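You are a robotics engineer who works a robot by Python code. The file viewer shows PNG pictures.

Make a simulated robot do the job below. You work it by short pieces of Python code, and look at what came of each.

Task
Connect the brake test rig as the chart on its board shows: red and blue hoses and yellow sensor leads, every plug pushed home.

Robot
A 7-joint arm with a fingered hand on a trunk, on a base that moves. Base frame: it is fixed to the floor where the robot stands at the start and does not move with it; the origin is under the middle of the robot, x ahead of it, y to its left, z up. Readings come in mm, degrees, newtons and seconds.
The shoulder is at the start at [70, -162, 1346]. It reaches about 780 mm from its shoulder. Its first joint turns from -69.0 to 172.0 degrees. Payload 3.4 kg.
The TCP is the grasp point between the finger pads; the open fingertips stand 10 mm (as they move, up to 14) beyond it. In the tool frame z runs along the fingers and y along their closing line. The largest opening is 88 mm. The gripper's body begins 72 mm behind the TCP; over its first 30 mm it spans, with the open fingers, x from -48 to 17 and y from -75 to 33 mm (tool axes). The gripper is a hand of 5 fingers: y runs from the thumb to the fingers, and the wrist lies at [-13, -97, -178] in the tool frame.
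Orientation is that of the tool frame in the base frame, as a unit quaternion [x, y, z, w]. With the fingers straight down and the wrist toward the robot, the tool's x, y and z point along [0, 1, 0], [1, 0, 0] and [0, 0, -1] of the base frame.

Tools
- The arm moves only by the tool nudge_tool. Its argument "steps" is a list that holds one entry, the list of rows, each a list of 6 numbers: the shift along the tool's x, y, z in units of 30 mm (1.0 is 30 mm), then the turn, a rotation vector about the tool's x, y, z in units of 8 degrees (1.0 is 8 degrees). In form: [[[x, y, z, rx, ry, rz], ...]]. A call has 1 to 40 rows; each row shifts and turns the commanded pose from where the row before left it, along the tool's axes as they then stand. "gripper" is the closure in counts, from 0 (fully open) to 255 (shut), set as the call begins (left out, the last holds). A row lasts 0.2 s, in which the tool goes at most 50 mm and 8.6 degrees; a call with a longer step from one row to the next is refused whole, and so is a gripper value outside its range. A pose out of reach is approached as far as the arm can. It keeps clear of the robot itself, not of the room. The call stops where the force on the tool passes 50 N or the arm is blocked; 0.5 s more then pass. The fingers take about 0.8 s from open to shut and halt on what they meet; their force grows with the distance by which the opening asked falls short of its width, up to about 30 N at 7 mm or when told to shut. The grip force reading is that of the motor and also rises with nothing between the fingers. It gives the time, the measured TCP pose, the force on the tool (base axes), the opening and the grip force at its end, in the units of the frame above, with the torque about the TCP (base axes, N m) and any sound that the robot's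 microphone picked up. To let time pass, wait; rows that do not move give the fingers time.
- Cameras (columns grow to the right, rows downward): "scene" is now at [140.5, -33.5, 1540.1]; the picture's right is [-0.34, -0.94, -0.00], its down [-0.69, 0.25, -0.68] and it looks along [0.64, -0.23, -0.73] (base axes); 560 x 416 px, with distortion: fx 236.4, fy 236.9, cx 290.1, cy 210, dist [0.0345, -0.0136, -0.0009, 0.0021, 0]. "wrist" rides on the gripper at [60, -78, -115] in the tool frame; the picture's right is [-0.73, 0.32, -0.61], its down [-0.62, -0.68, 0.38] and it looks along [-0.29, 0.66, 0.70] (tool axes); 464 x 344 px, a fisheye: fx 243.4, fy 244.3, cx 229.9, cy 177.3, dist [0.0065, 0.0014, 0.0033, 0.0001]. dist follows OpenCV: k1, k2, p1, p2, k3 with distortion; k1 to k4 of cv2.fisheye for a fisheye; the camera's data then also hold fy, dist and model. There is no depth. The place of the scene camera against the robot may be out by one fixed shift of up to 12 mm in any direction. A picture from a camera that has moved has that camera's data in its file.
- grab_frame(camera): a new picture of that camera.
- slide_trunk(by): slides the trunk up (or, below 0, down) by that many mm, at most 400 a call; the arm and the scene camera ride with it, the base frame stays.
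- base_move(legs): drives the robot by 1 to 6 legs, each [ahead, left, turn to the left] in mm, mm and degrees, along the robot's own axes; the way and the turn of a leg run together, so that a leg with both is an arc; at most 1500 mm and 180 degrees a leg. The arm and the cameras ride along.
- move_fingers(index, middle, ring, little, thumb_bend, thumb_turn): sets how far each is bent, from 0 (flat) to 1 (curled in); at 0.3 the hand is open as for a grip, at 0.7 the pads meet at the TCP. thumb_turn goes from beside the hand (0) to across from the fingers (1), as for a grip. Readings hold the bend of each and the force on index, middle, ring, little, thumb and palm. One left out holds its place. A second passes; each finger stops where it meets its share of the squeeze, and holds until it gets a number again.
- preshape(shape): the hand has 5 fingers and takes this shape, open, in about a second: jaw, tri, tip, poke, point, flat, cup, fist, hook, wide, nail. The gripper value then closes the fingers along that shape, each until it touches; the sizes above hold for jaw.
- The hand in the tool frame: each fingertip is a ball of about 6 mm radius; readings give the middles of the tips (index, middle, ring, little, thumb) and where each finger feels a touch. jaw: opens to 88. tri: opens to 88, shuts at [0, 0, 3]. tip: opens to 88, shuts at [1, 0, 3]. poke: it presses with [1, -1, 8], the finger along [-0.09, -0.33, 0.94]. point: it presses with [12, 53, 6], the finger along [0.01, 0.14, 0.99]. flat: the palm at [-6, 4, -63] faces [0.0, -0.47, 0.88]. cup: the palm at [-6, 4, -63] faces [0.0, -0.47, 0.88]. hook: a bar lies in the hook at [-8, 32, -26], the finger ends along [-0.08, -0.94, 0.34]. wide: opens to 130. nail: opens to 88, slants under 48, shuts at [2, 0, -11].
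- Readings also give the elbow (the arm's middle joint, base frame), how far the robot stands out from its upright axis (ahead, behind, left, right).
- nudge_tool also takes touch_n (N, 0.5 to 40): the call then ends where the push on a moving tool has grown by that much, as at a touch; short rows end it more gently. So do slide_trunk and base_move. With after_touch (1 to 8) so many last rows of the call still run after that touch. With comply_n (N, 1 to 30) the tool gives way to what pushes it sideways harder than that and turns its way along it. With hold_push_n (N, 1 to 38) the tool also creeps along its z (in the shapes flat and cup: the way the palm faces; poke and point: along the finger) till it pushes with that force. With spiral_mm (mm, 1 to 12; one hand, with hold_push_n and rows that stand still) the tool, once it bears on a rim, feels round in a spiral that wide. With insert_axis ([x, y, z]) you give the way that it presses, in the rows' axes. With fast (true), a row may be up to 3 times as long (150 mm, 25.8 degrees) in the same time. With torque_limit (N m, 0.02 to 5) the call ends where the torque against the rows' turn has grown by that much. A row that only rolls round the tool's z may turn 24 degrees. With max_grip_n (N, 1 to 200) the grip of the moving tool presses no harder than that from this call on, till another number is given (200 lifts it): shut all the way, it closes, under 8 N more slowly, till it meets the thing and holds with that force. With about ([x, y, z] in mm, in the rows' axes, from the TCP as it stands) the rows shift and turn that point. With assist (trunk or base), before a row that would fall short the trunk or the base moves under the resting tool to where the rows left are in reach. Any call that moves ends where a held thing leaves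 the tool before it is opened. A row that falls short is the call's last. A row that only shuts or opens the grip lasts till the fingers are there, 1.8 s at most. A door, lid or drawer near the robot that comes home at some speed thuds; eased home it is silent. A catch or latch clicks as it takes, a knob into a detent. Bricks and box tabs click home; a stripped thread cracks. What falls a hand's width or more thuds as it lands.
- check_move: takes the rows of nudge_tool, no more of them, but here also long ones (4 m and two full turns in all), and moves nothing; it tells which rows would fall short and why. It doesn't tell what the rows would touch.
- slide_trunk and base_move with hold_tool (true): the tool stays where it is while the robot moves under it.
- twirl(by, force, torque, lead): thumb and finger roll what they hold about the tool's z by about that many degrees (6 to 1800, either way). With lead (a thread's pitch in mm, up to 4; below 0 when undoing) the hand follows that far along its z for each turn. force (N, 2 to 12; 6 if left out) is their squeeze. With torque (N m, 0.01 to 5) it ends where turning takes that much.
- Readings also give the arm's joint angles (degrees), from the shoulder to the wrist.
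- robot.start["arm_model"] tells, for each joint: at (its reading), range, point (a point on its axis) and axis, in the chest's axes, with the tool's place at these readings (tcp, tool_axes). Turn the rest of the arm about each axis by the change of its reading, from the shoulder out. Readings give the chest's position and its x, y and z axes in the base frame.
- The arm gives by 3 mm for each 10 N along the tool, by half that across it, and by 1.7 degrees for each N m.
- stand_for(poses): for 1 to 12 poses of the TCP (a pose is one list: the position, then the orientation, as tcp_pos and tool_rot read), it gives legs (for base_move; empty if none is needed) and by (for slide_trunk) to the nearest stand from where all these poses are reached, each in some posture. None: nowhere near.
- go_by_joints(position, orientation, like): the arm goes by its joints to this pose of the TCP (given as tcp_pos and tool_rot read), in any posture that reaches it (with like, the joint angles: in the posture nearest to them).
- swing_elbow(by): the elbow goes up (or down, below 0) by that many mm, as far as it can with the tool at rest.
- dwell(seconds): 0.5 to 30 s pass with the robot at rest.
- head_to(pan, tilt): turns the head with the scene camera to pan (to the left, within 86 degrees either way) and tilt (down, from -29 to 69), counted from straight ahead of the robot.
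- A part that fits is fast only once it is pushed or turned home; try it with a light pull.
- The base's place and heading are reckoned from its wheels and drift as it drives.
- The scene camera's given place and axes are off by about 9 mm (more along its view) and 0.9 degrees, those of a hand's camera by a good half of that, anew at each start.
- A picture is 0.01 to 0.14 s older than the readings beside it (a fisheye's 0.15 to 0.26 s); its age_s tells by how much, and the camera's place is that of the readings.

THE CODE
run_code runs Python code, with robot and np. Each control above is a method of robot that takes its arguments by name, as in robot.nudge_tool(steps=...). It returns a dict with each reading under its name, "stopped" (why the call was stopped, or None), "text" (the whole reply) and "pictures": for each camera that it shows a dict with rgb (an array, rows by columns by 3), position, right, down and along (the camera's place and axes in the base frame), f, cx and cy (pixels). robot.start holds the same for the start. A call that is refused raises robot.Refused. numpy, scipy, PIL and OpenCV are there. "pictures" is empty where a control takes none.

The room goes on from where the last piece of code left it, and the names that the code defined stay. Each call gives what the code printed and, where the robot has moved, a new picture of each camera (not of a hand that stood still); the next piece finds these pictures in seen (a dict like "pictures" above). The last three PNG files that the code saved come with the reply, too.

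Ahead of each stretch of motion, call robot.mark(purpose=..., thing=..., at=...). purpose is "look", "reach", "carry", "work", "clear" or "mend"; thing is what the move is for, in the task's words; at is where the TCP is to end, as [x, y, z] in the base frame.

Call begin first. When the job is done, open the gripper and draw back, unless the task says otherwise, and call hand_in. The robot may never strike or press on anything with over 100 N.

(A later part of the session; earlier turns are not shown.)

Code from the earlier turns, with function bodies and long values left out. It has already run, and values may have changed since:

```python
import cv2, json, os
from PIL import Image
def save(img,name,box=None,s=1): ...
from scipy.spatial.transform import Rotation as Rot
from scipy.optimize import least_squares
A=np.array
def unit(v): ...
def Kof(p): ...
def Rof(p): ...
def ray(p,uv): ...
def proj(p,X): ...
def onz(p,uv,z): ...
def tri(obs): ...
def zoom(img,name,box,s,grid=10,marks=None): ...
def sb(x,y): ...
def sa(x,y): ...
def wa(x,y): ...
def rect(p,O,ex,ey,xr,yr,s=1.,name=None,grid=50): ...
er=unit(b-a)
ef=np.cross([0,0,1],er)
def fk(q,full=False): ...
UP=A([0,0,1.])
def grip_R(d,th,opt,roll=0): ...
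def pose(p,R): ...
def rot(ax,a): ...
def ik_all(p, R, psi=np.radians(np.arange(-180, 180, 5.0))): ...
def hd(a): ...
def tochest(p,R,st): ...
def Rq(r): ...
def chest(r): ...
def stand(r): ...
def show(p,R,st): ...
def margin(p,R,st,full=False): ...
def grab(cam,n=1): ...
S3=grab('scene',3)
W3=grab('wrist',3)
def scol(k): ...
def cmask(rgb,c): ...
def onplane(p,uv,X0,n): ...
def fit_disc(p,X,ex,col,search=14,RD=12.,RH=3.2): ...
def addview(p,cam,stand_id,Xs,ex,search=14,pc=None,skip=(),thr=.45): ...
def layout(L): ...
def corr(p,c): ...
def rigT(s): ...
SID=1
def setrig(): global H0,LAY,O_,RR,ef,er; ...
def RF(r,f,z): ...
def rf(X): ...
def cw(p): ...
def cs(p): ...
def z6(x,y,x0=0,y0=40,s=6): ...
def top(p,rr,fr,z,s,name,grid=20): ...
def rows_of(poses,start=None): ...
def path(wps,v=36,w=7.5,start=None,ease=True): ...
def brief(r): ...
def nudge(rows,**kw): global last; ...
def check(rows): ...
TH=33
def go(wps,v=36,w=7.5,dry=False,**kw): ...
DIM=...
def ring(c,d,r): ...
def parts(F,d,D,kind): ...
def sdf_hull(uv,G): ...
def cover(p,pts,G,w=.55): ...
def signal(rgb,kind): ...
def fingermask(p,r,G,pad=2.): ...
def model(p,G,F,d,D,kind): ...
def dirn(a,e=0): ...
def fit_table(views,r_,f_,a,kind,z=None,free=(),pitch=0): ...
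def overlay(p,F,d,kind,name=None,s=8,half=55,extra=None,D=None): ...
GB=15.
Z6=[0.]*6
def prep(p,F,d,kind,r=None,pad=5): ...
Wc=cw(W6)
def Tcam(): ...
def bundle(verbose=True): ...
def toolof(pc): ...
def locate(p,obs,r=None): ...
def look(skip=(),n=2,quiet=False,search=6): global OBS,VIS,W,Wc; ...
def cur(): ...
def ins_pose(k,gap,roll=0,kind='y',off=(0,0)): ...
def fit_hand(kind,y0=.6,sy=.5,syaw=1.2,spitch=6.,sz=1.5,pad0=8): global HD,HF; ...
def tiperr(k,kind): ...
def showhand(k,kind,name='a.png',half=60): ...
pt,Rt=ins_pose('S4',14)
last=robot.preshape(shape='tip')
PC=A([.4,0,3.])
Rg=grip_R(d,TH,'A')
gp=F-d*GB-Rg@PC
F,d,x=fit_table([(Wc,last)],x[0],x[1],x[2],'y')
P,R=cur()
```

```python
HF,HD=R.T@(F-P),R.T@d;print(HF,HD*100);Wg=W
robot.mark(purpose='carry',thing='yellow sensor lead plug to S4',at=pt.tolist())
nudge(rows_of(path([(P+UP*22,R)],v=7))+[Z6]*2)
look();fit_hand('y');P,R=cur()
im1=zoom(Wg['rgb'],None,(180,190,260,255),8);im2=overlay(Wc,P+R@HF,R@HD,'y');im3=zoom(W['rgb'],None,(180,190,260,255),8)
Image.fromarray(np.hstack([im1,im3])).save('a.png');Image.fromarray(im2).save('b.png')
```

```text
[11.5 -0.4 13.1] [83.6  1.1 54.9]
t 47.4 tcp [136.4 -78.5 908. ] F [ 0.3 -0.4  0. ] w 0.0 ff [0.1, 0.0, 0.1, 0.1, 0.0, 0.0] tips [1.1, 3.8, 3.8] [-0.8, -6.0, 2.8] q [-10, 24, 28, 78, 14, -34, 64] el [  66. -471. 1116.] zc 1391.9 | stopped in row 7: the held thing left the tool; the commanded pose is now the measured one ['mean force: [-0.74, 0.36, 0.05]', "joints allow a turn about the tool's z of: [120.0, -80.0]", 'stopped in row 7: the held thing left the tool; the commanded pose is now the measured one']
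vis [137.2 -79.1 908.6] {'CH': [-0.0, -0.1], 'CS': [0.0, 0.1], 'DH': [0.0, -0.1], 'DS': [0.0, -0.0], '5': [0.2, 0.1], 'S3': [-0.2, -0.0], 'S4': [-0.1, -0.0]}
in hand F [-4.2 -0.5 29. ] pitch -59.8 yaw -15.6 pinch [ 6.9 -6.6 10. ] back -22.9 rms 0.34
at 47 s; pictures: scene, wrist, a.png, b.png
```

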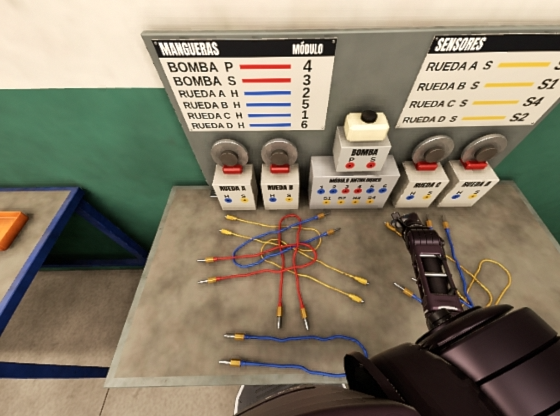

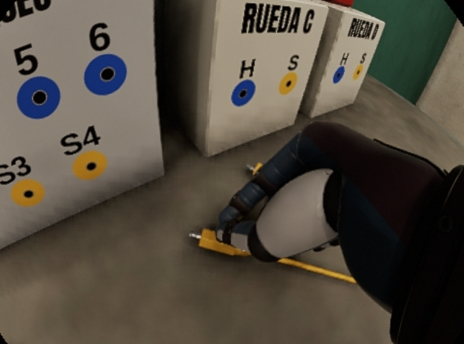

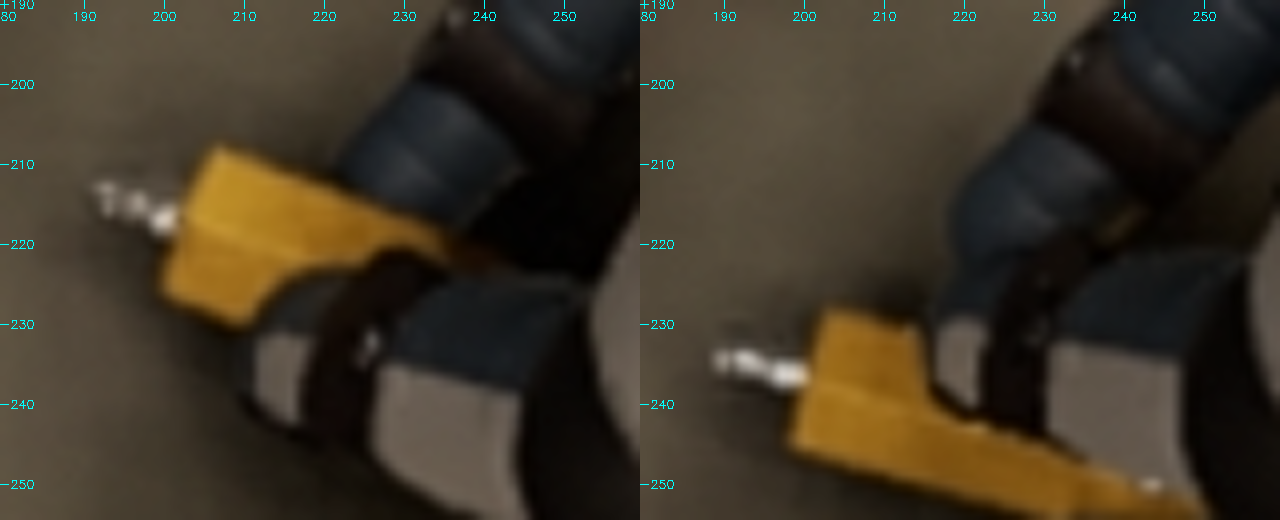

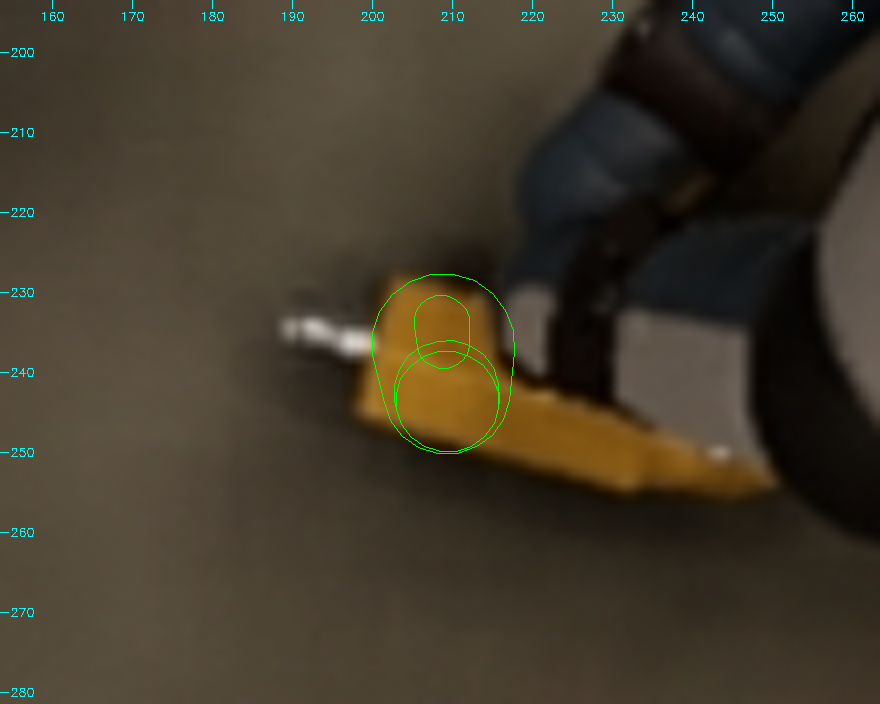

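```python
robot.mark(purpose='mend',thing='yellow sensor lead (C S - S4)',at=P.tolist())
last=robot.preshape(shape='nail');brief(last)
look()
def model(p,G,F,d,D,kind):
    pt=parts(F,d,D,kind)
    if kind=='y': return np.max([cover(p,pt[k],G) for k in('body','boot','cone')],0)
    return cover(p,pt['body'],G)*(1-(np.maximum(cover(p,pt['boot'],G),cover(p,pt['cone'],G)) if (p['position']-F+d*D['Lb'])@d<0 else 0))
def fingermask(p,r,G,pad=1.):
    # grey or dark-blue pixels of the hand: inside the hand's zone and not plug coloured
    P,R=toolof(p);m=np.zeros(len(G),bool);nail=r['shape']=='nail' and r['width']<48
    ti,tt=A(r['fingertips'][0]),A(r['fingertips'][4])
    segs=[(ti,ti+([2,16,-10] if nail else [2,6,-18]),6.3,6.5),(tt,tt+([0,-16,-3] if nail else [0,-7,-16]),6.8,7.5),(tt+([0,-16,-3] if nail else [0,-7,-16]),A([0,-30,-38.])+[0,(tt[1]+8)*.3,0],7.5,9),(A([0,-30,-38.])+[0,(tt[1]+8)*.3,0],A([3,-25,-70.]),9,17)]
    for a,b,ra,rb in segs:
        for s in np.linspace(0,1,8):
            X=P+R@(a+(b-a)*s);m|=np.linalg.norm(G-proj(p,X),axis=1)<(ra+(rb-ra)*s+pad)*p['f']/np.linalg.norm(X-p['position'])
    return m
def prep(p,F,d,kind,r=None,pad=5):
    pt=parts(F,d,DIM[kind],kind);uv=proj(p,np.vstack([pt['body'],pt['boot']]));H,W_=p['rgb'].shape[:2]
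    x0,y0=np.maximum(np.floor(uv.min(0)-pad-2).astype(int),0);x1,y1=np.minimum(np.ceil(uv.max(0)+pad+3).astype(int),[W_,H])
    gu,gv=np.meshgrid(np.arange(x0,x1),np.arange(y0,y1));G=np.c_[gu.ravel(),gv.ravel()].astype(float)
    sel=sdf_hull(uv,G)<pad
    if kind=='y':
        a,b=proj(p,F),proj(p,F-d*27);sel&=(G-b)@(b-a)<0
    if r is not None: sel&=~fingermask(p,r,G)
    G=G[sel];S=signal(p['rgb'],kind).astype(np.float32);ix=(G[:,1].astype(int),G[:,0].astype(int));s=S[ix]
    lo,hi=np.percentile(s,20),np.percentile(s,90)
    loc=np.maximum(cv2.dilate(cv2.blur(S,(2,2)),np.ones((5,5),np.uint8))[ix],lo+.3*(hi-lo))
    return G,np.clip((s-lo)/(loc-lo)*1.15-.07,0,1)
F,d,x=fit_table([(Wc,last)],124,-64,38,'y')
overlay(Wc,F,d,'y','a.png')
S=grab('scene',2);Sc=cs(S);c=proj(cs(S3),cw(W3)['position']);Rc=Rof(cw(W3))
box=[cw(W3)['position']+Rc@[a,b,c_] for a in(-12.5,12.5) for b in(-12.5,12.5) for c_ in(0,-20)]
zoom(S3['rgb'],'b.png',(c[0]-25,c[1]-20,c[0]+35,c[1]+35),14,10,marks=proj(cs(S3),box));
```

```text
t 48.3 tcp [136.5 -78.6 907.9] F [-0.3  0.4  0.5] w 81.6 ff [0.0, 0.1, 0.0, 0.0, 0.0, 0.1] tips [0.6, 46.7, 2.1] [0.0, -45.8, 2.7] q [-10, 24, 28, 78, 14, -34, 64] el [  66. -471. 1116.] zc 1391.9 | None []
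vis [137.1 -79.  908.4] {'CH': [0.0, -0.1], 'CS': [0.0, 0.1], 'DH': [0.0, -0.1], 'DS': [0.0, -0.0], '5': [0.2, 0.1], 'S3': [-0.2, -0.0], 'S4': [-0.1, -0.0]}
plug [123.18, -68.8, 43.99, 886.37, -0.0] rms 0.292
at 48 s; pictures: scene, wrist, a.png, b.png
```

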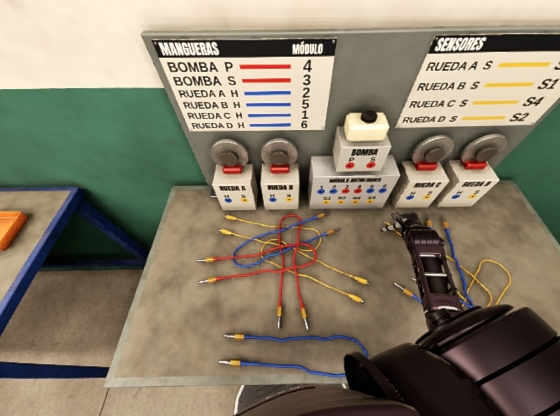

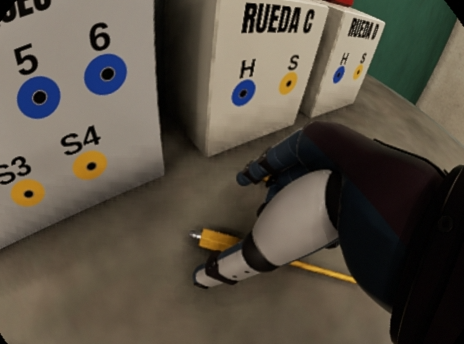

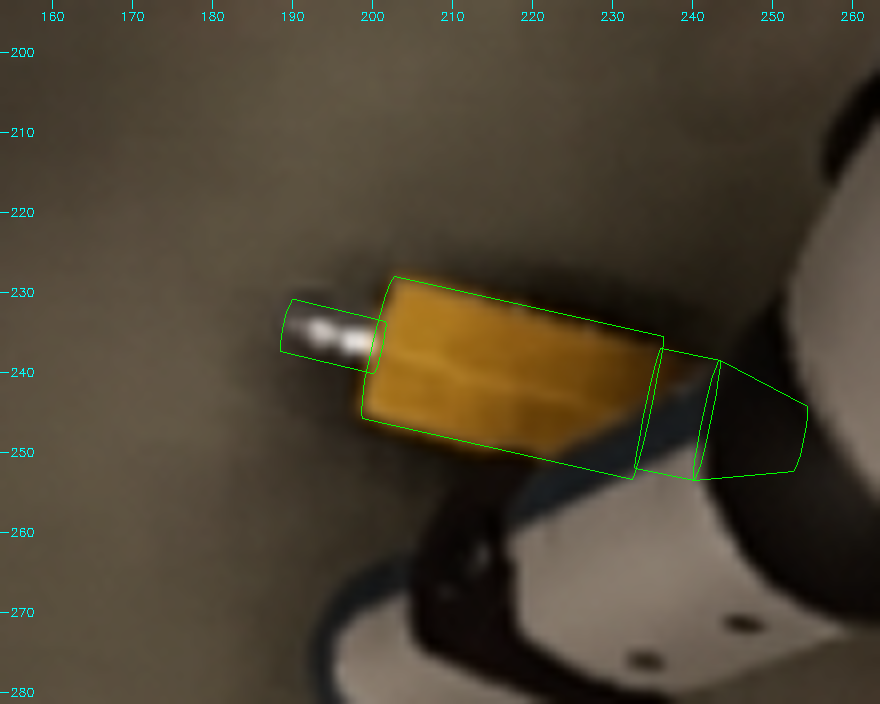

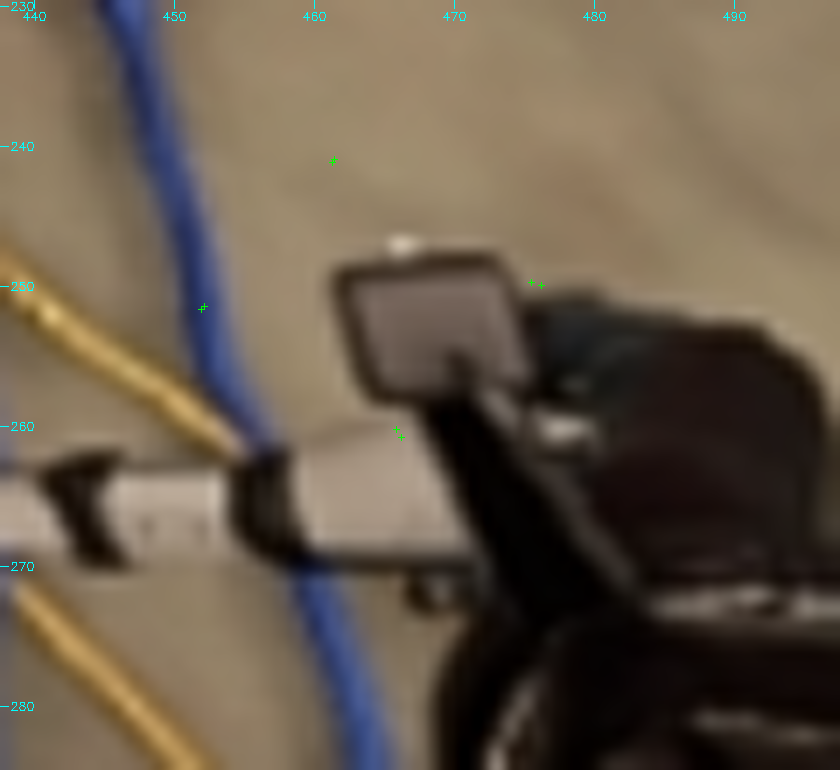

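```python
TH=27;GB=17.;PC=A([1.3,0,-11.])
Rg=grip_R(d,TH,'A');gp=F-d*GB-Rg@PC
robot.mark(purpose='mend',thing='yellow sensor lead (C S - S4)',at=gp.tolist())
print(rf(gp))
go([(gp+UP*20,Rg),(gp-UP*4,Rg)],v=4,w=3,touch_n=4,gripper=188)
look();F,d,x=fit_table([(Wc,last)],x[0],x[1],x[2],'y');P,R=cur();print(R.T@(F-d*GB-P),R.T@d*100)
overlay(Wc,F,d,'y','a.png',extra=[proj(Wc,P+R@A(t)) for t in last['fingertips']]);
```

```text
[132.3 -78.3 876. ]
t 51.1 tcp [131.7 -77.5 876.5] F [0.4 0.3 1.3] w 23.6 ff [0.0, 0.0, 0.0, 0.1, 0.7, 0.0] tips [2.1, 18.1, -11.5] [2.0, -17.8, -10.4] q [-8, 30, 19, 69, 20, -30, 56] el [  79. -457. 1128.] zc 1391.8 | stopped in row 11: the force on the tool changed by as much as was asked; the commanded pose now lies on the row's line, as far along as the tool got ['touch: [-, -, -, -, [-2.2, -19.5, -4.7]]', "joints allow a turn about the tool's z of: [100.0, -60.0]", "stopped in row 11: the force on the tool changed by as much as was asked; the commanded pose now lies on the row's line, as far along as the tool got"]
vis [133.3 -77.8 876.8] {'CH': [0.0, -0.1], 'CS': [0.1, 0.1], 'DH': [0.0, -0.2], 'DS': [-0.0, 0.0], '5': [0.1, 0.7], 'S3': [-0.2, -0.1], 'S4': [-0.1, -0.2]}
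plug [123.33, -68.86, 38.43, 886.37, 0.0] rms 0.113
[  1.2  -2.5 -10.1] [88.5  9.7 45.5]
at 51 s; pictures: scene, wrist, a.png
```

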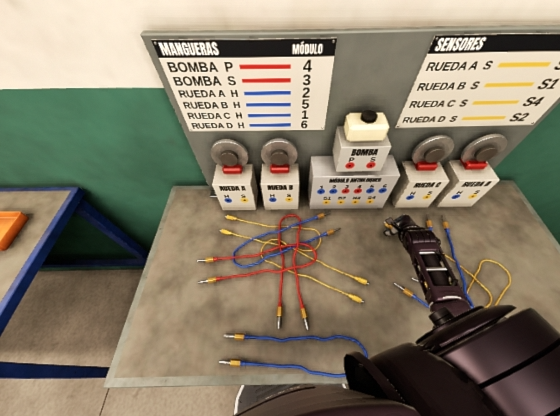

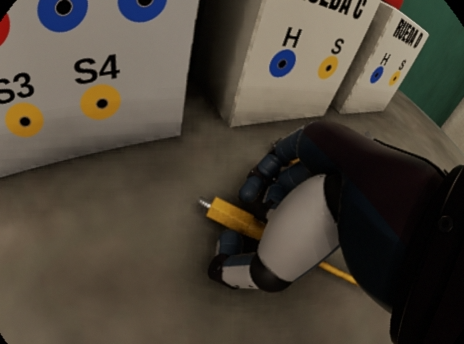

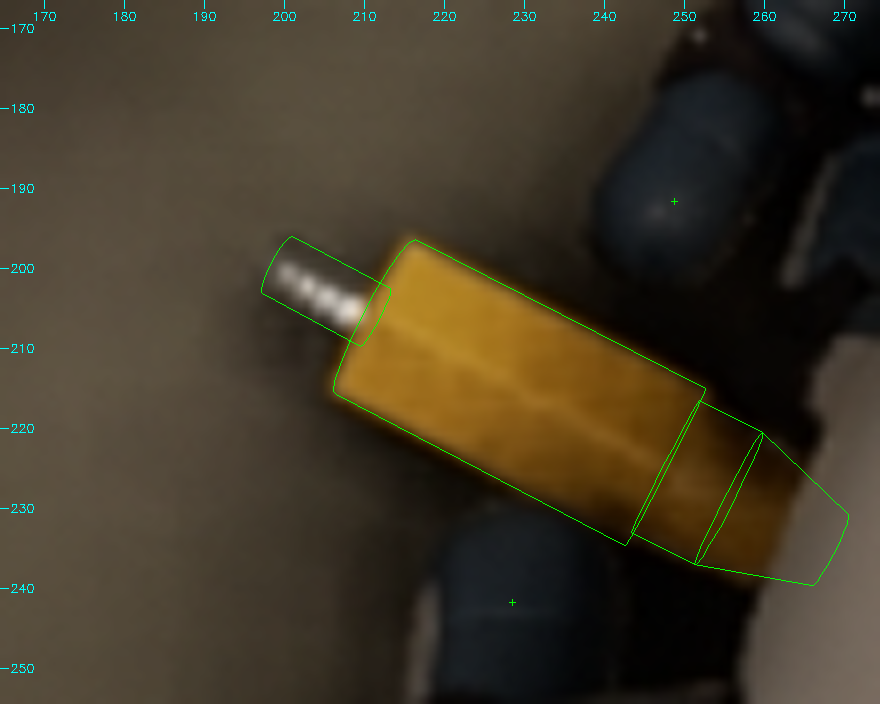

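```python
Rg=grip_R(hd(39.5),TH,'A');gp=F-d*GB-Rg@PC;gp[2]=P[2]
dn=(Rg.T@-UP).tolist()
robot.mark(purpose='mend',thing='yellow sensor lead (C S - S4)',at=gp.tolist())
nudge(rows_of([(gp,Rg)])+[Z6]*6,gripper=255,max_grip_n=6,hold_push_n=3,insert_axis=dn)
look();F,d,x=fit_table([(Wc,last)],x[0],x[1],x[2],'y');P,R=cur();print(R.T@(F-d*GB-P),R.T@d*100)
overlay(Wc,F,d,'y','a.png',extra=[proj(Wc,P+R@A(t)) for t in last['fingertips']]);
```

```text
t 53.1 tcp [131.1 -79.1 874.6] F [-0.4  0.6  2.9] w 10.1 ff [5.3, 0.0, 0.1, 0.0, 6.0, 0.1] tips [3.7, 9.6, -10.6] [1.6, -12.8, -12.0] q [-7, 26, 23, 70, 13, -33, 60] el [  63. -455. 1116.] zc 1391.9 | None ['mean force: [-0.24, -0.04, 1.97]', 'touch: [[3.7, 5.2, -11.3], -, -, -, [1.2, -9.9, -11.3]]', "joints allow a turn about the tool's z of: [100.0, -70.0]"]
vis [131.1 -79.8 875.9] {'CH': [0.1, -0.1], 'CS': [0.1, 0.1], 'DH': [-0.0, -0.1], 'DS': [-0.0, 0.0], '5': [0.1, 0.7], 'S3': [-0.2, -0.0], 'S4': [-0.1, -0.2]}
plug [122.63, -69.36, 33.57, 886.37, 0.0] rms 0.130
[  1.7  -1.7 -10.9] [88.6 10.4 45.2]
at 53 s; pictures: scene, wrist, a.png
```

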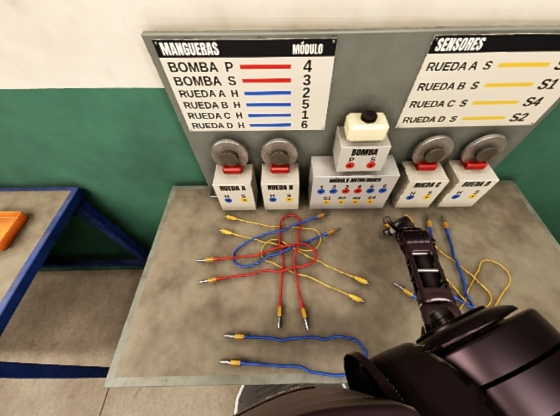

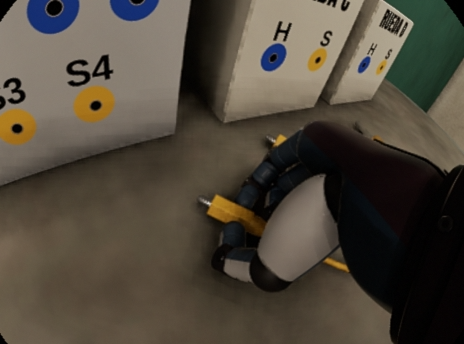

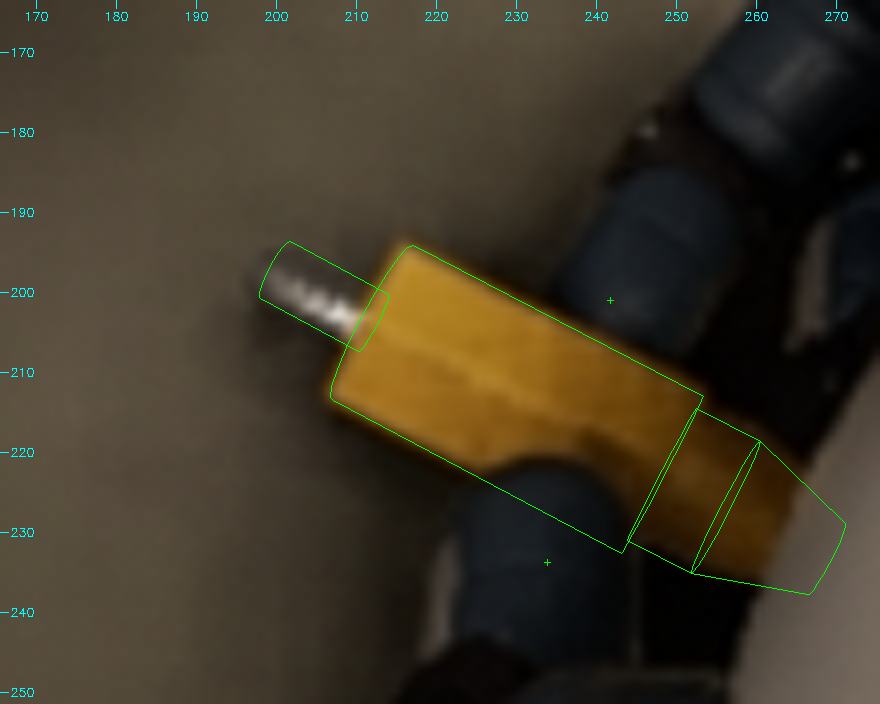

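```python
HF,HD=R.T@(F-P),R.T@d;Wg=W
robot.mark(purpose='carry',thing='yellow sensor lead plug to S4',at=pt.tolist())
nudge(rows_of(path([(P+UP*32,R)],v=8))+[Z6]*2)
look();P,R=cur()
im1=zoom(Wg['rgb'],None,(190,180,275,255),8);im3=zoom(W['rgb'],None,(190,180,275,255),8)
Image.fromarray(np.hstack([im1,im3])).save('a.png')
S=grab('scene',3);c=proj(cs(S),P);zoom(S['rgb'],'b.png',(c[0]-30,c[1]-25,c[0]+40,c[1]+35),12,10);
```

```text
t 54.9 tcp [132.5 -79.1 905.9] F [ 0.1 -0.2 -0.6] w 7.0 ff [2.4, 0.1, 0.0, 0.0, 2.5, 0.1] tips [3.5, 7.5, -9.8] [1.8, -12.6, -10.3] q [-10, 26, 25, 79, 14, -39, 61] el [  70. -464. 1118.] zc 1391.9 | None ['mean force: [-0.1, 0.23, -0.18]', 'touch: [[4.5, 4.0, -6.1], -, -, -, [2.0, -7.9, -8.2]]', "joints allow a turn about the tool's z of: [60.0, -90.0]"]
vis [132.1 -78.7 905.8] {'CH': [0.0, -0.1], 'CS': [0.0, 0.1], 'DH': [-0.0, -0.1], 'DS': [-0.0, 0.1], 'S3': [-0.0, 0.0]}
at 55 s; pictures: scene, wrist, a.png, b.png
```

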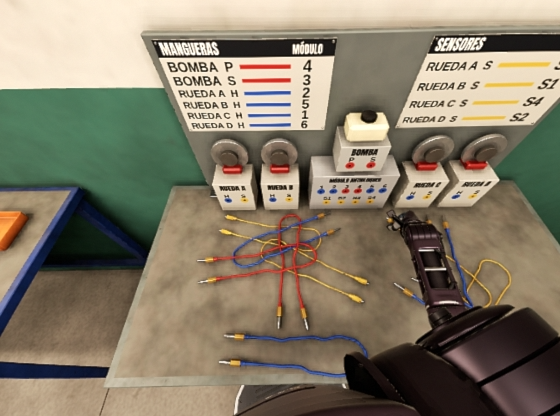

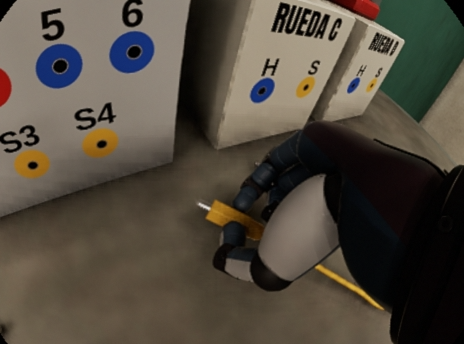

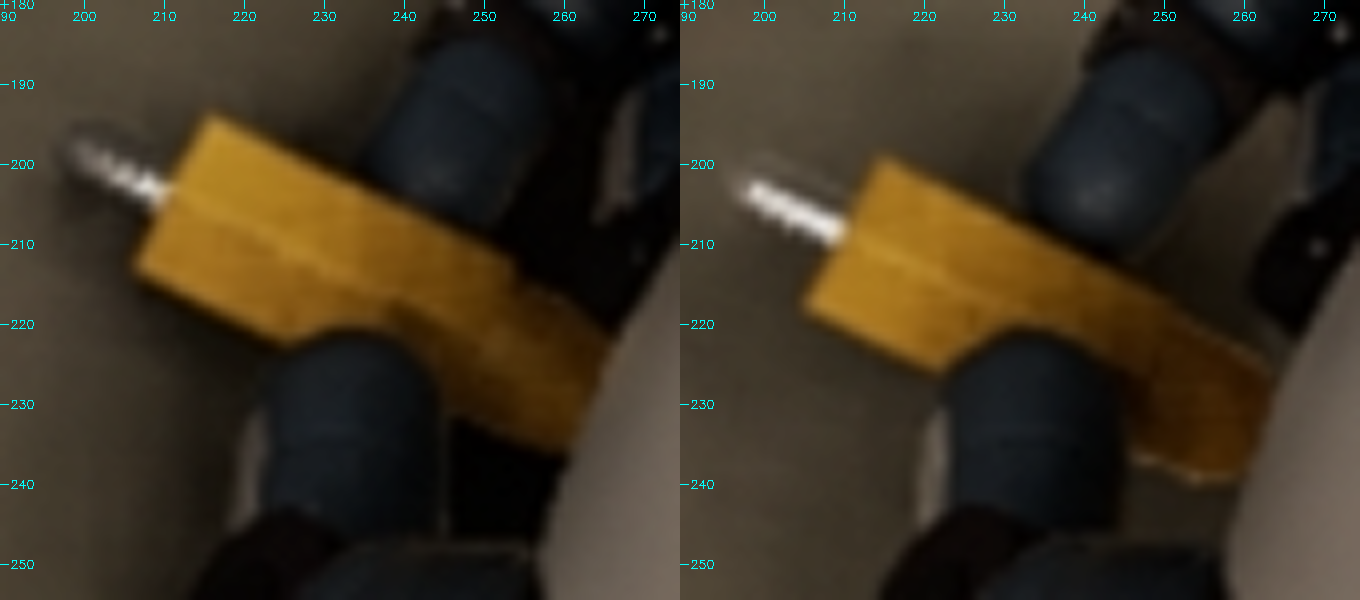

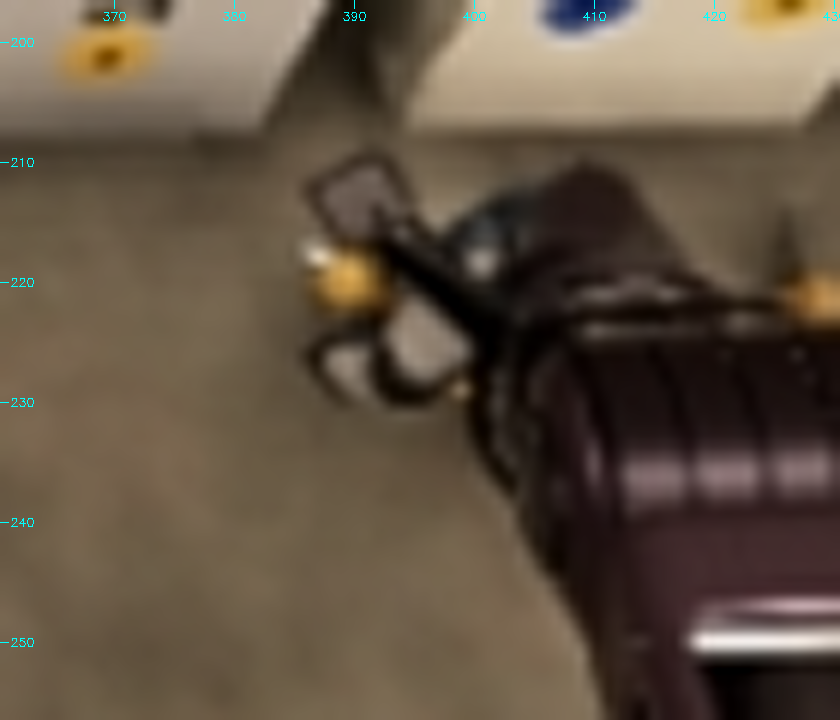

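```python
o=addview(S,'scene',SID,{k:RF(*v) for k,v in LAY.items()},er,6,pc=cs(S),thr=.4)
def locate_s(S,o):
    pc=cs(S);X=A([RF(*LAY[k]) for k in o]);U=A(list(o.values()))
    return corr(pc,least_squares(lambda e:np.r_[(proj(corr(pc,e),X)-U).ravel()/.1,e/[.7,.7,.7,.12,.12,.12]],np.zeros(6),loss='soft_l1').x)
Sc=locate_s(S,o);X,e=tri([(Wc,(201,204.5)),(Sc,(387,217.2))]);print(R.T@(X-P),e)
HF=A([17,-1,-2.]);HD=A([np.cos(.35),0,np.sin(.35)])
def fit_hand(kind,C=None,sy=.6,syaw=1.5,spitch=8.,sz=2.,pad0=8,th0=None):
    global HF,HD
    P,R=cur();D=DIM[kind];t0=np.degrees(np.arctan2(HD[2],HD[0]));th0=th0 or t0
    def un(x):
        t,y=np.radians(x[3]),np.radians(x[4]);dd=A([np.cos(t)*np.cos(y),np.sin(y),np.sin(t)*np.cos(y)]);return x[:3],dd
    x=np.r_[HF,t0,np.degrees(np.arcsin(HD[1]))]
    if C is None: C=(A(last['fingertips'][0])+A(last['fingertips'][4]))/2*[0,1,0]+[2.5,0,-9.5]
    u0=unit(np.cross([0,1,0],HD))
    for pad in(pad0,4):
        f_,d_=un(x);G,s=prep(Wc,P+R@f_,R@d_,kind,last,pad)
        def res(x):
            f_,d_=un(x);c=f_+d_*((C-f_)@d_)
            return np.r_[(model(Wc,G,P+R@f_,R@d_,D,kind)-s)/.3,(c[1]-C[1])/sy,((c-C)@u0)/sz,x[4]/syaw,(x[3]-th0)/spitch]
        o=least_squares(res,x,loss='soft_l1',f_scale=1.5,max_nfev=40);x=o.x
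    HF,HD=un(x);c=HF+HD*((C-HF)@HD)
    print('in hand F',HF,'pitch %.1f yaw %.1f'%(x[3],x[4]),'pinch',c,'back %.1f'%((HF-c)@HD),'tip',HF+HD*D['Lp'],'rms %.2f'%(np.std(o.fun)*.3))
fit_hand('y');print(HF+HD*5.5)
overlay(Wc,P+R@HF,R@HD,'y','a.png');overlay(Sc,P+R@HF,R@HD,'y','b.png',s=16,half=22);
```

```text
[ 26.3 -12.8 -15.1] [0.18827902870105662, 0.18827902870100025]
in hand F [15.1 -0.9  0.5] pitch 22.4 yaw 1.4 pinch [ 0.8 -1.2 -5.4] back 15.5 tip [22.5 -0.7  3.5] rms 0.17
[20.2 -0.7  2.6]
at 55 s; pictures: a.png, b.png
```

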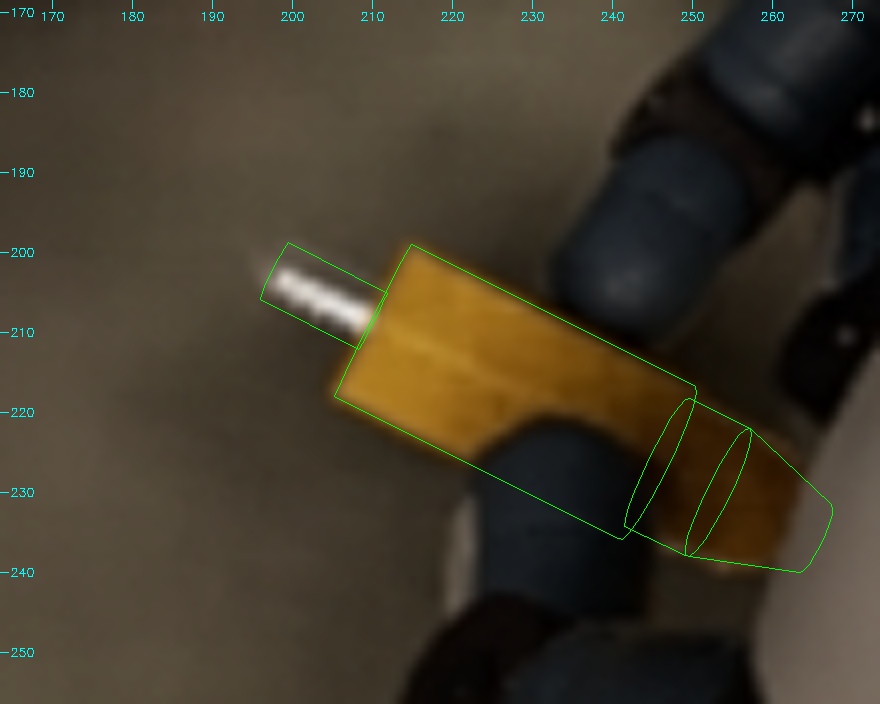

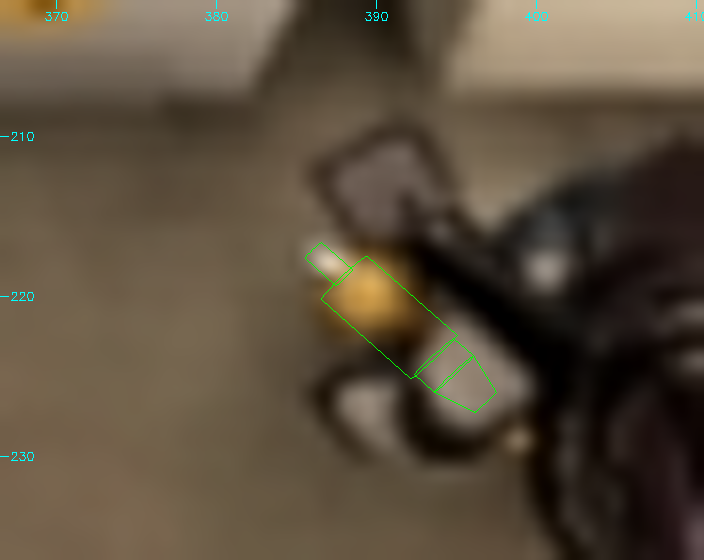

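```python
DIM['y']['Lp']=9.
def ins_pose(k,gap,roll=0,kind='y',off=(0,0),thmin=None):
    R0=grip_R(ef,TH,'A',roll);R=Rot.align_vectors([ef],[R0@HD])[0].as_matrix()@R0
    th=np.degrees(np.arcsin((R.T@ef)[2]))
    if thmin and th<thmin: R=R@Rot.from_rotvec([0,np.radians(thmin-th),0]).as_matrix()
    tip=HF+HD*DIM[kind]['Lp']
    return RF(*LAY[k])+er*off[0]+UP*off[1]-ef*gap-R@tip,R
pt,Rt=ins_pose('S4',9,thmin=25);print(rf(pt),Rt.T@ef)
robot.mark(purpose='carry',thing='yellow sensor lead plug to S4',at=pt.tolist())
go([(pt-ef*14+er*14,Rt),(pt,Rt)],v=14,w=6)
look();fit_hand('y');tiperr('S4','y');showhand('S4','y')
```

```text
[ 76.2 -31.9 911.3] [0.9 0.  0.4]
t 57.1 tcp [ 75.5 -30.3 909.8] F [-0.3 -0.9 -0.2] w 6.4 ff [3.4, 0.1, 0.0, 0.0, 2.8, 0.0] tips [3.5, 7.5, -9.8] [1.6, -11.9, -11.4] q [15, 11, 24, 69, -35, -64, 102] el [ -45. -377. 1107.] zc 1391.8 | None ['touch: [[1.0, 4.5, -5.9], -, -, -, [2.4, -7.9, -7.7]]', "joints allow a turn about the tool's z of: [90.0, -180.0]"]
vis [ 76.3 -30.  910.5] {'CS': [0.1, -0.1], '4': [-0.0, 0.1], '5': [0.1, -0.2], '6': [-0.1, 0.2]}
in hand F [12.9  2.4  6.2] pitch 17.1 yaw 6.7 pinch [-1.3  0.6  1.8] back 15.0 tip [21.5  3.4  8.9] rms 0.24
tip-socket [4.1, -6.69, -6.25] yaw -5.4 pitch 7.6
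at 57 s; pictures: scene, wrist, a.png
```

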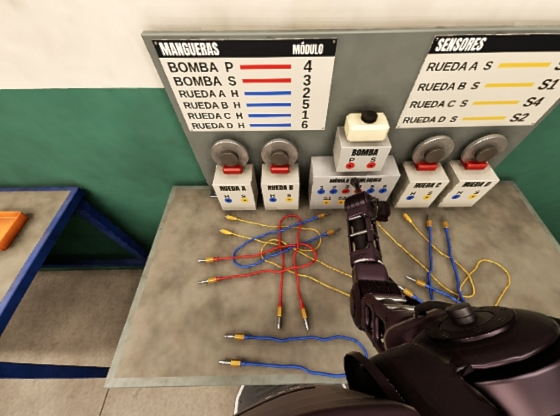

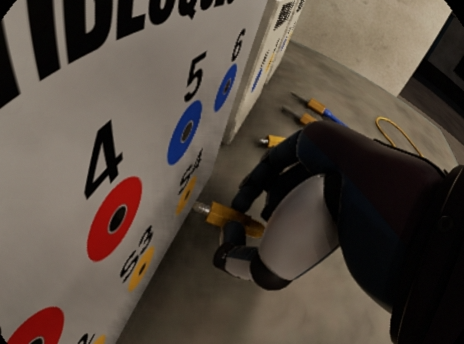

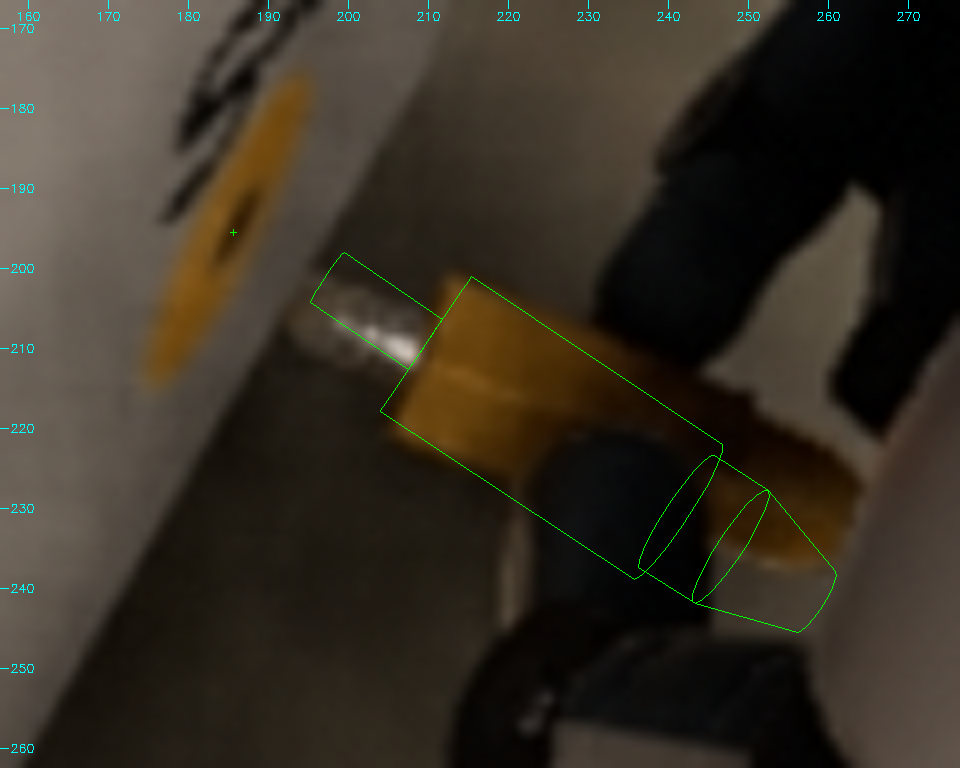

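```python
def signal(rgb,kind):
    x=rgb.astype(float);R,G,B=x[...,0],x[...,1],x[...,2]
    s=(R-B)/(R+10)
    if kind!='y': s=np.minimum(s,2.6*(G-B)/(R+10))
    return s
def prep(p,F,d,kind,r=None,pad=5):
    pt=parts(F,d,DIM[kind],kind);uv=proj(p,np.vstack([pt['body'],pt['boot'],pt['cone']] if kind=='y' else [pt['body']]));H,W_=p['rgb'].shape[:2]
    x0,y0=np.maximum(np.floor(uv.min(0)-pad-2).astype(int),0);x1,y1=np.minimum(np.ceil(uv.max(0)+pad+3).astype(int),[W_,H])
    gu,gv=np.meshgrid(np.arange(x0,x1),np.arange(y0,y1));G=np.c_[gu.ravel(),gv.ravel()].astype(float)
    sel=sdf_hull(uv,G)<pad
    if kind=='y':
        a,b=proj(p,F),proj(p,F-d*31);sel&=(G-b)@(b-a)<0
    if r is not None: sel&=~fingermask(p,r,G)
    G=G[sel];S=signal(p['rgb'],kind).astype(np.float32);ix=(G[:,1].astype(int),G[:,0].astype(int))
    # share of plug colour: red-minus-blue against that of the nearest sure plug pixels
    x=p['rgb'].astype(np.float32);C=(x[...,0]-1.25*x[...,2]) if kind=='y' else np.minimum(x[...,0]-1.25*x[...,2],2.2*(x[...,1]-1.1*x[...,2]))
    thr=.75*np.percentile(S[ix],85);core=cv2.erode((S>thr).astype(np.uint8),np.ones((3,3),np.uint8)).astype(np.float32)
    if core[ix].sum()<8: core=(S>thr).astype(np.float32)
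    loc=cv2.GaussianBlur(C*core,(0,0),1.5)/(cv2.GaussianBlur(core,(0,0),1.5)+1e-9);near=cv2.dilate(core,np.ones((7,7),np.uint8))>0
    s=np.where(near,np.clip(C/np.maximum(loc,12)*1.15-.1,0,1),0);return G,s[ix]
def fingermask(p,r,G,pad=.8):
    P,R=toolof(p);m=np.zeros(len(G),bool);ti,tt=A(r['fingertips'][0]),A(r['fingertips'][4]);k=tt[1]+12
    if r['shape']=='nail' and r['width']<48:
        segs=[(tt,tt+[0,-16,-3],6.3,7),(tt+[0,-16,-3],A([0,-32+k*.5,-38.]),7.5,8.5)]
        for poly in([(253,262),(257,232),(266,212),(285,188),(330,170),(330,280),(255,280)],):
            m|=A([cv2.pointPolygonTest(A(poly,np.float32),(float(u),float(v)),False)>=0 for u,v in G])
    else: segs=[(tt,tt+[0,-7,-16],6.8,7.5),(tt+[0,-7,-16],A([0,-30+k*.3,-38.]),7.5,9),(A([0,-30+k*.3,-38.]),A([3,-25,-70.]),9,17)]
    for a,b,ra,rb in segs:
        for s in np.linspace(0,1,8):
            X=P+R@(a+(b-a)*s);m|=np.linalg.norm(G-proj(p,X),axis=1)<(ra+(rb-ra)*s+pad)*p['f']/np.linalg.norm(X-p['position'])
    return m
def gam(p,g=.6): q=dict(p);q['rgb']=(255*(p['rgb']/255.)**g).astype(np.uint8);return q
def showhand(k,kind,name='a.png',half=60):
    P,R=cur();overlay(gam(Wc),P+R@HF,R@HD,kind,name,half=half,extra=[proj(Wc,RF(*LAY[k]))])
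HF=A([15.1,-.9,.5]);HD=unit([.92,0,.38])
fit_hand('y',C=A([2,-1.5,-5.2]),syaw=5,spitch=3,sz=1);tiperr('S4','y');showhand('S4','y')
```

```text
in hand F [15.6 -3.2 -0.1] pitch 23.9 yaw -3.6 pinch [ 2.3 -2.3 -6. ] back 14.6 tip [23.8 -3.8  3.5] rms 0.19
tip-socket [-3.06, -6.98, -0.4] yaw 5.0 pitch 0.9
at 57 s; pictures: a.png
```

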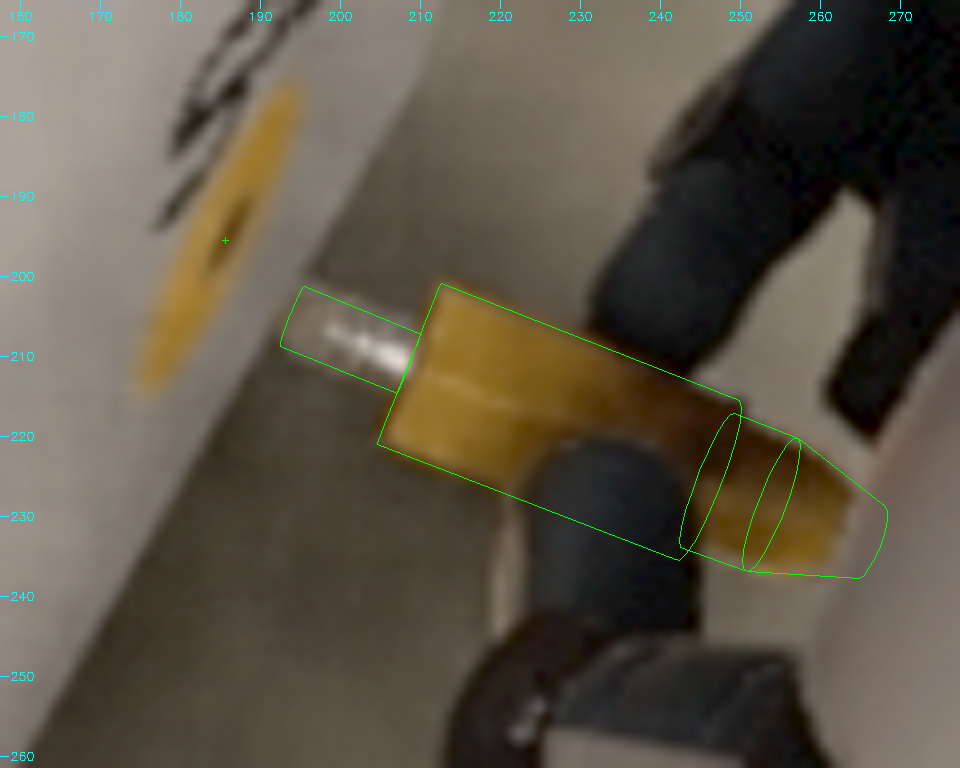

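```python
pt,Rt=ins_pose('S4',3.5,thmin=26.5)
robot.mark(purpose='carry',thing='yellow sensor lead plug to S4',at=pt.tolist())
nudge(rows_of(path([(pt,Rt)],v=4,w=3))+[Z6]*2,gripper=255,max_grip_n=15)
look();fit_hand('y',C=A([2,-1.8,-5.5]),syaw=5,spitch=3,sz=1);tiperr('S4','y');showhand('S4','y')
```

```text
t 58.2 tcp [ 75.3 -29.4 910.7] F [0.8 0.3 0.4] w 5.9 ff [6.7, 0.1, 0.0, 0.0, 6.0, 0.0] tips [3.5, 7.5, -9.8] [1.6, -11.1, -12.2] q [17, 10, 25, 67, -40, -65, 108] el [ -55. -369. 1109.] zc 1391.8 | None ['mean force: [-0.51, 0.53, -0.41]', 'touch: [[0.8, 4.7, -6.0], -, -, -, [1.7, -7.9, -7.6]]', "joints allow a turn about the tool's z of: [100.0, -200.0]"]
vis [ 75.  -29.4 910.4] {}
in hand F [15.4 -1.2  0.3] pitch 19.9 yaw 3.5 pinch [ 1.7 -2.1 -4.6] back 14.6 tip [23.9 -0.6  3.4] rms 0.29
tip-socket [0.78, -6.52, 0.32] yaw -7.2 pitch 6.6
at 58 s; pictures: scene, wrist, a.png
```

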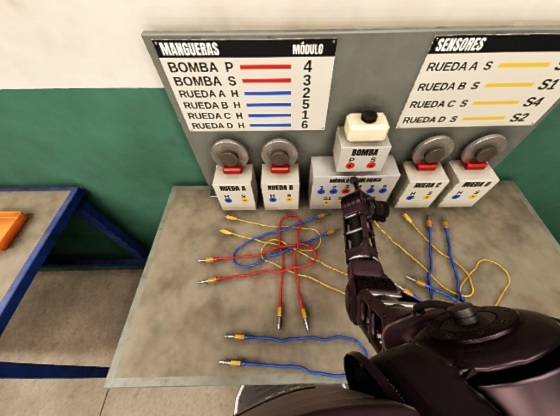

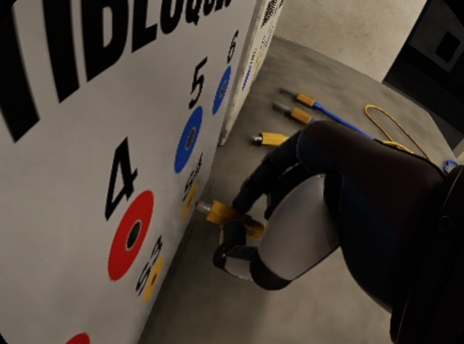

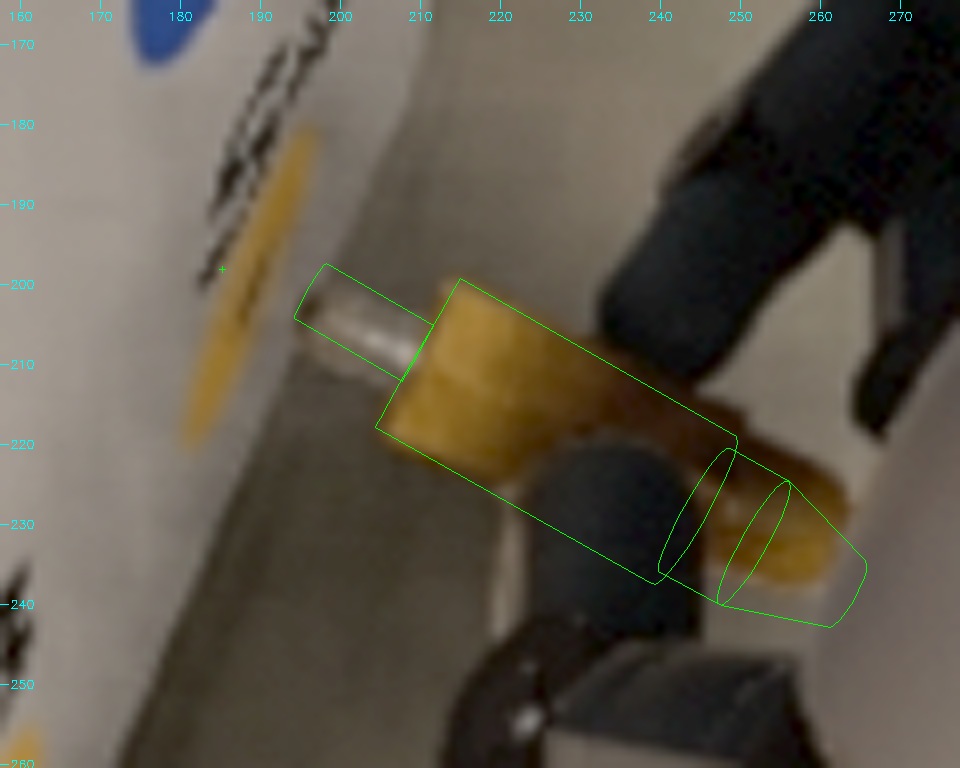

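```python
W=grab('wrist',6);x=W['rgb'].astype(np.float32)
S_=(x[...,0]-x[...,2])/(x[...,0]+10);C=x[...,0]-1.25*x[...,2]
f=lambda m,a,b:np.repeat((np.clip((m-a)/(b-a),0,1)*255).astype(np.uint8)[...,None],3,2)
bx=(175,175,275,250)
Image.fromarray(np.vstack([np.hstack([zoom(gam(W)['rgb'],None,bx,7),zoom(f(S_,0,1),None,bx,7)]),np.hstack([zoom(f(C,0,60),None,bx,7),zoom(f(np.log(x@A([.3,.59,.11],np.float32)+3),2,5),None,bx,7)])])).save('a.png')
print(W['rgb'][208:226:2,240].tolist(),W['rgb'][196:228:2,216].tolist())
```

```text
[[3, 3, 3], [3, 2, 1], [10, 5, 2], [13, 5, 1], [15, 5, 0], [20, 9, 3], [20, 12, 6], [9, 6, 4], [3, 3, 3]] [[49, 43, 33], [48, 40, 28], [72, 52, 24], [116, 79, 26], [121, 80, 20], [123, 82, 22], [117, 76, 20], [115, 76, 20], [112, 75, 22], [94, 59, 10], [87, 55, 9], [80, 50, 8], [73, 45, 7], [62, 39, 9], [32, 20, 6], [27, 22, 14]]
at 58 s; pictures: a.png
```

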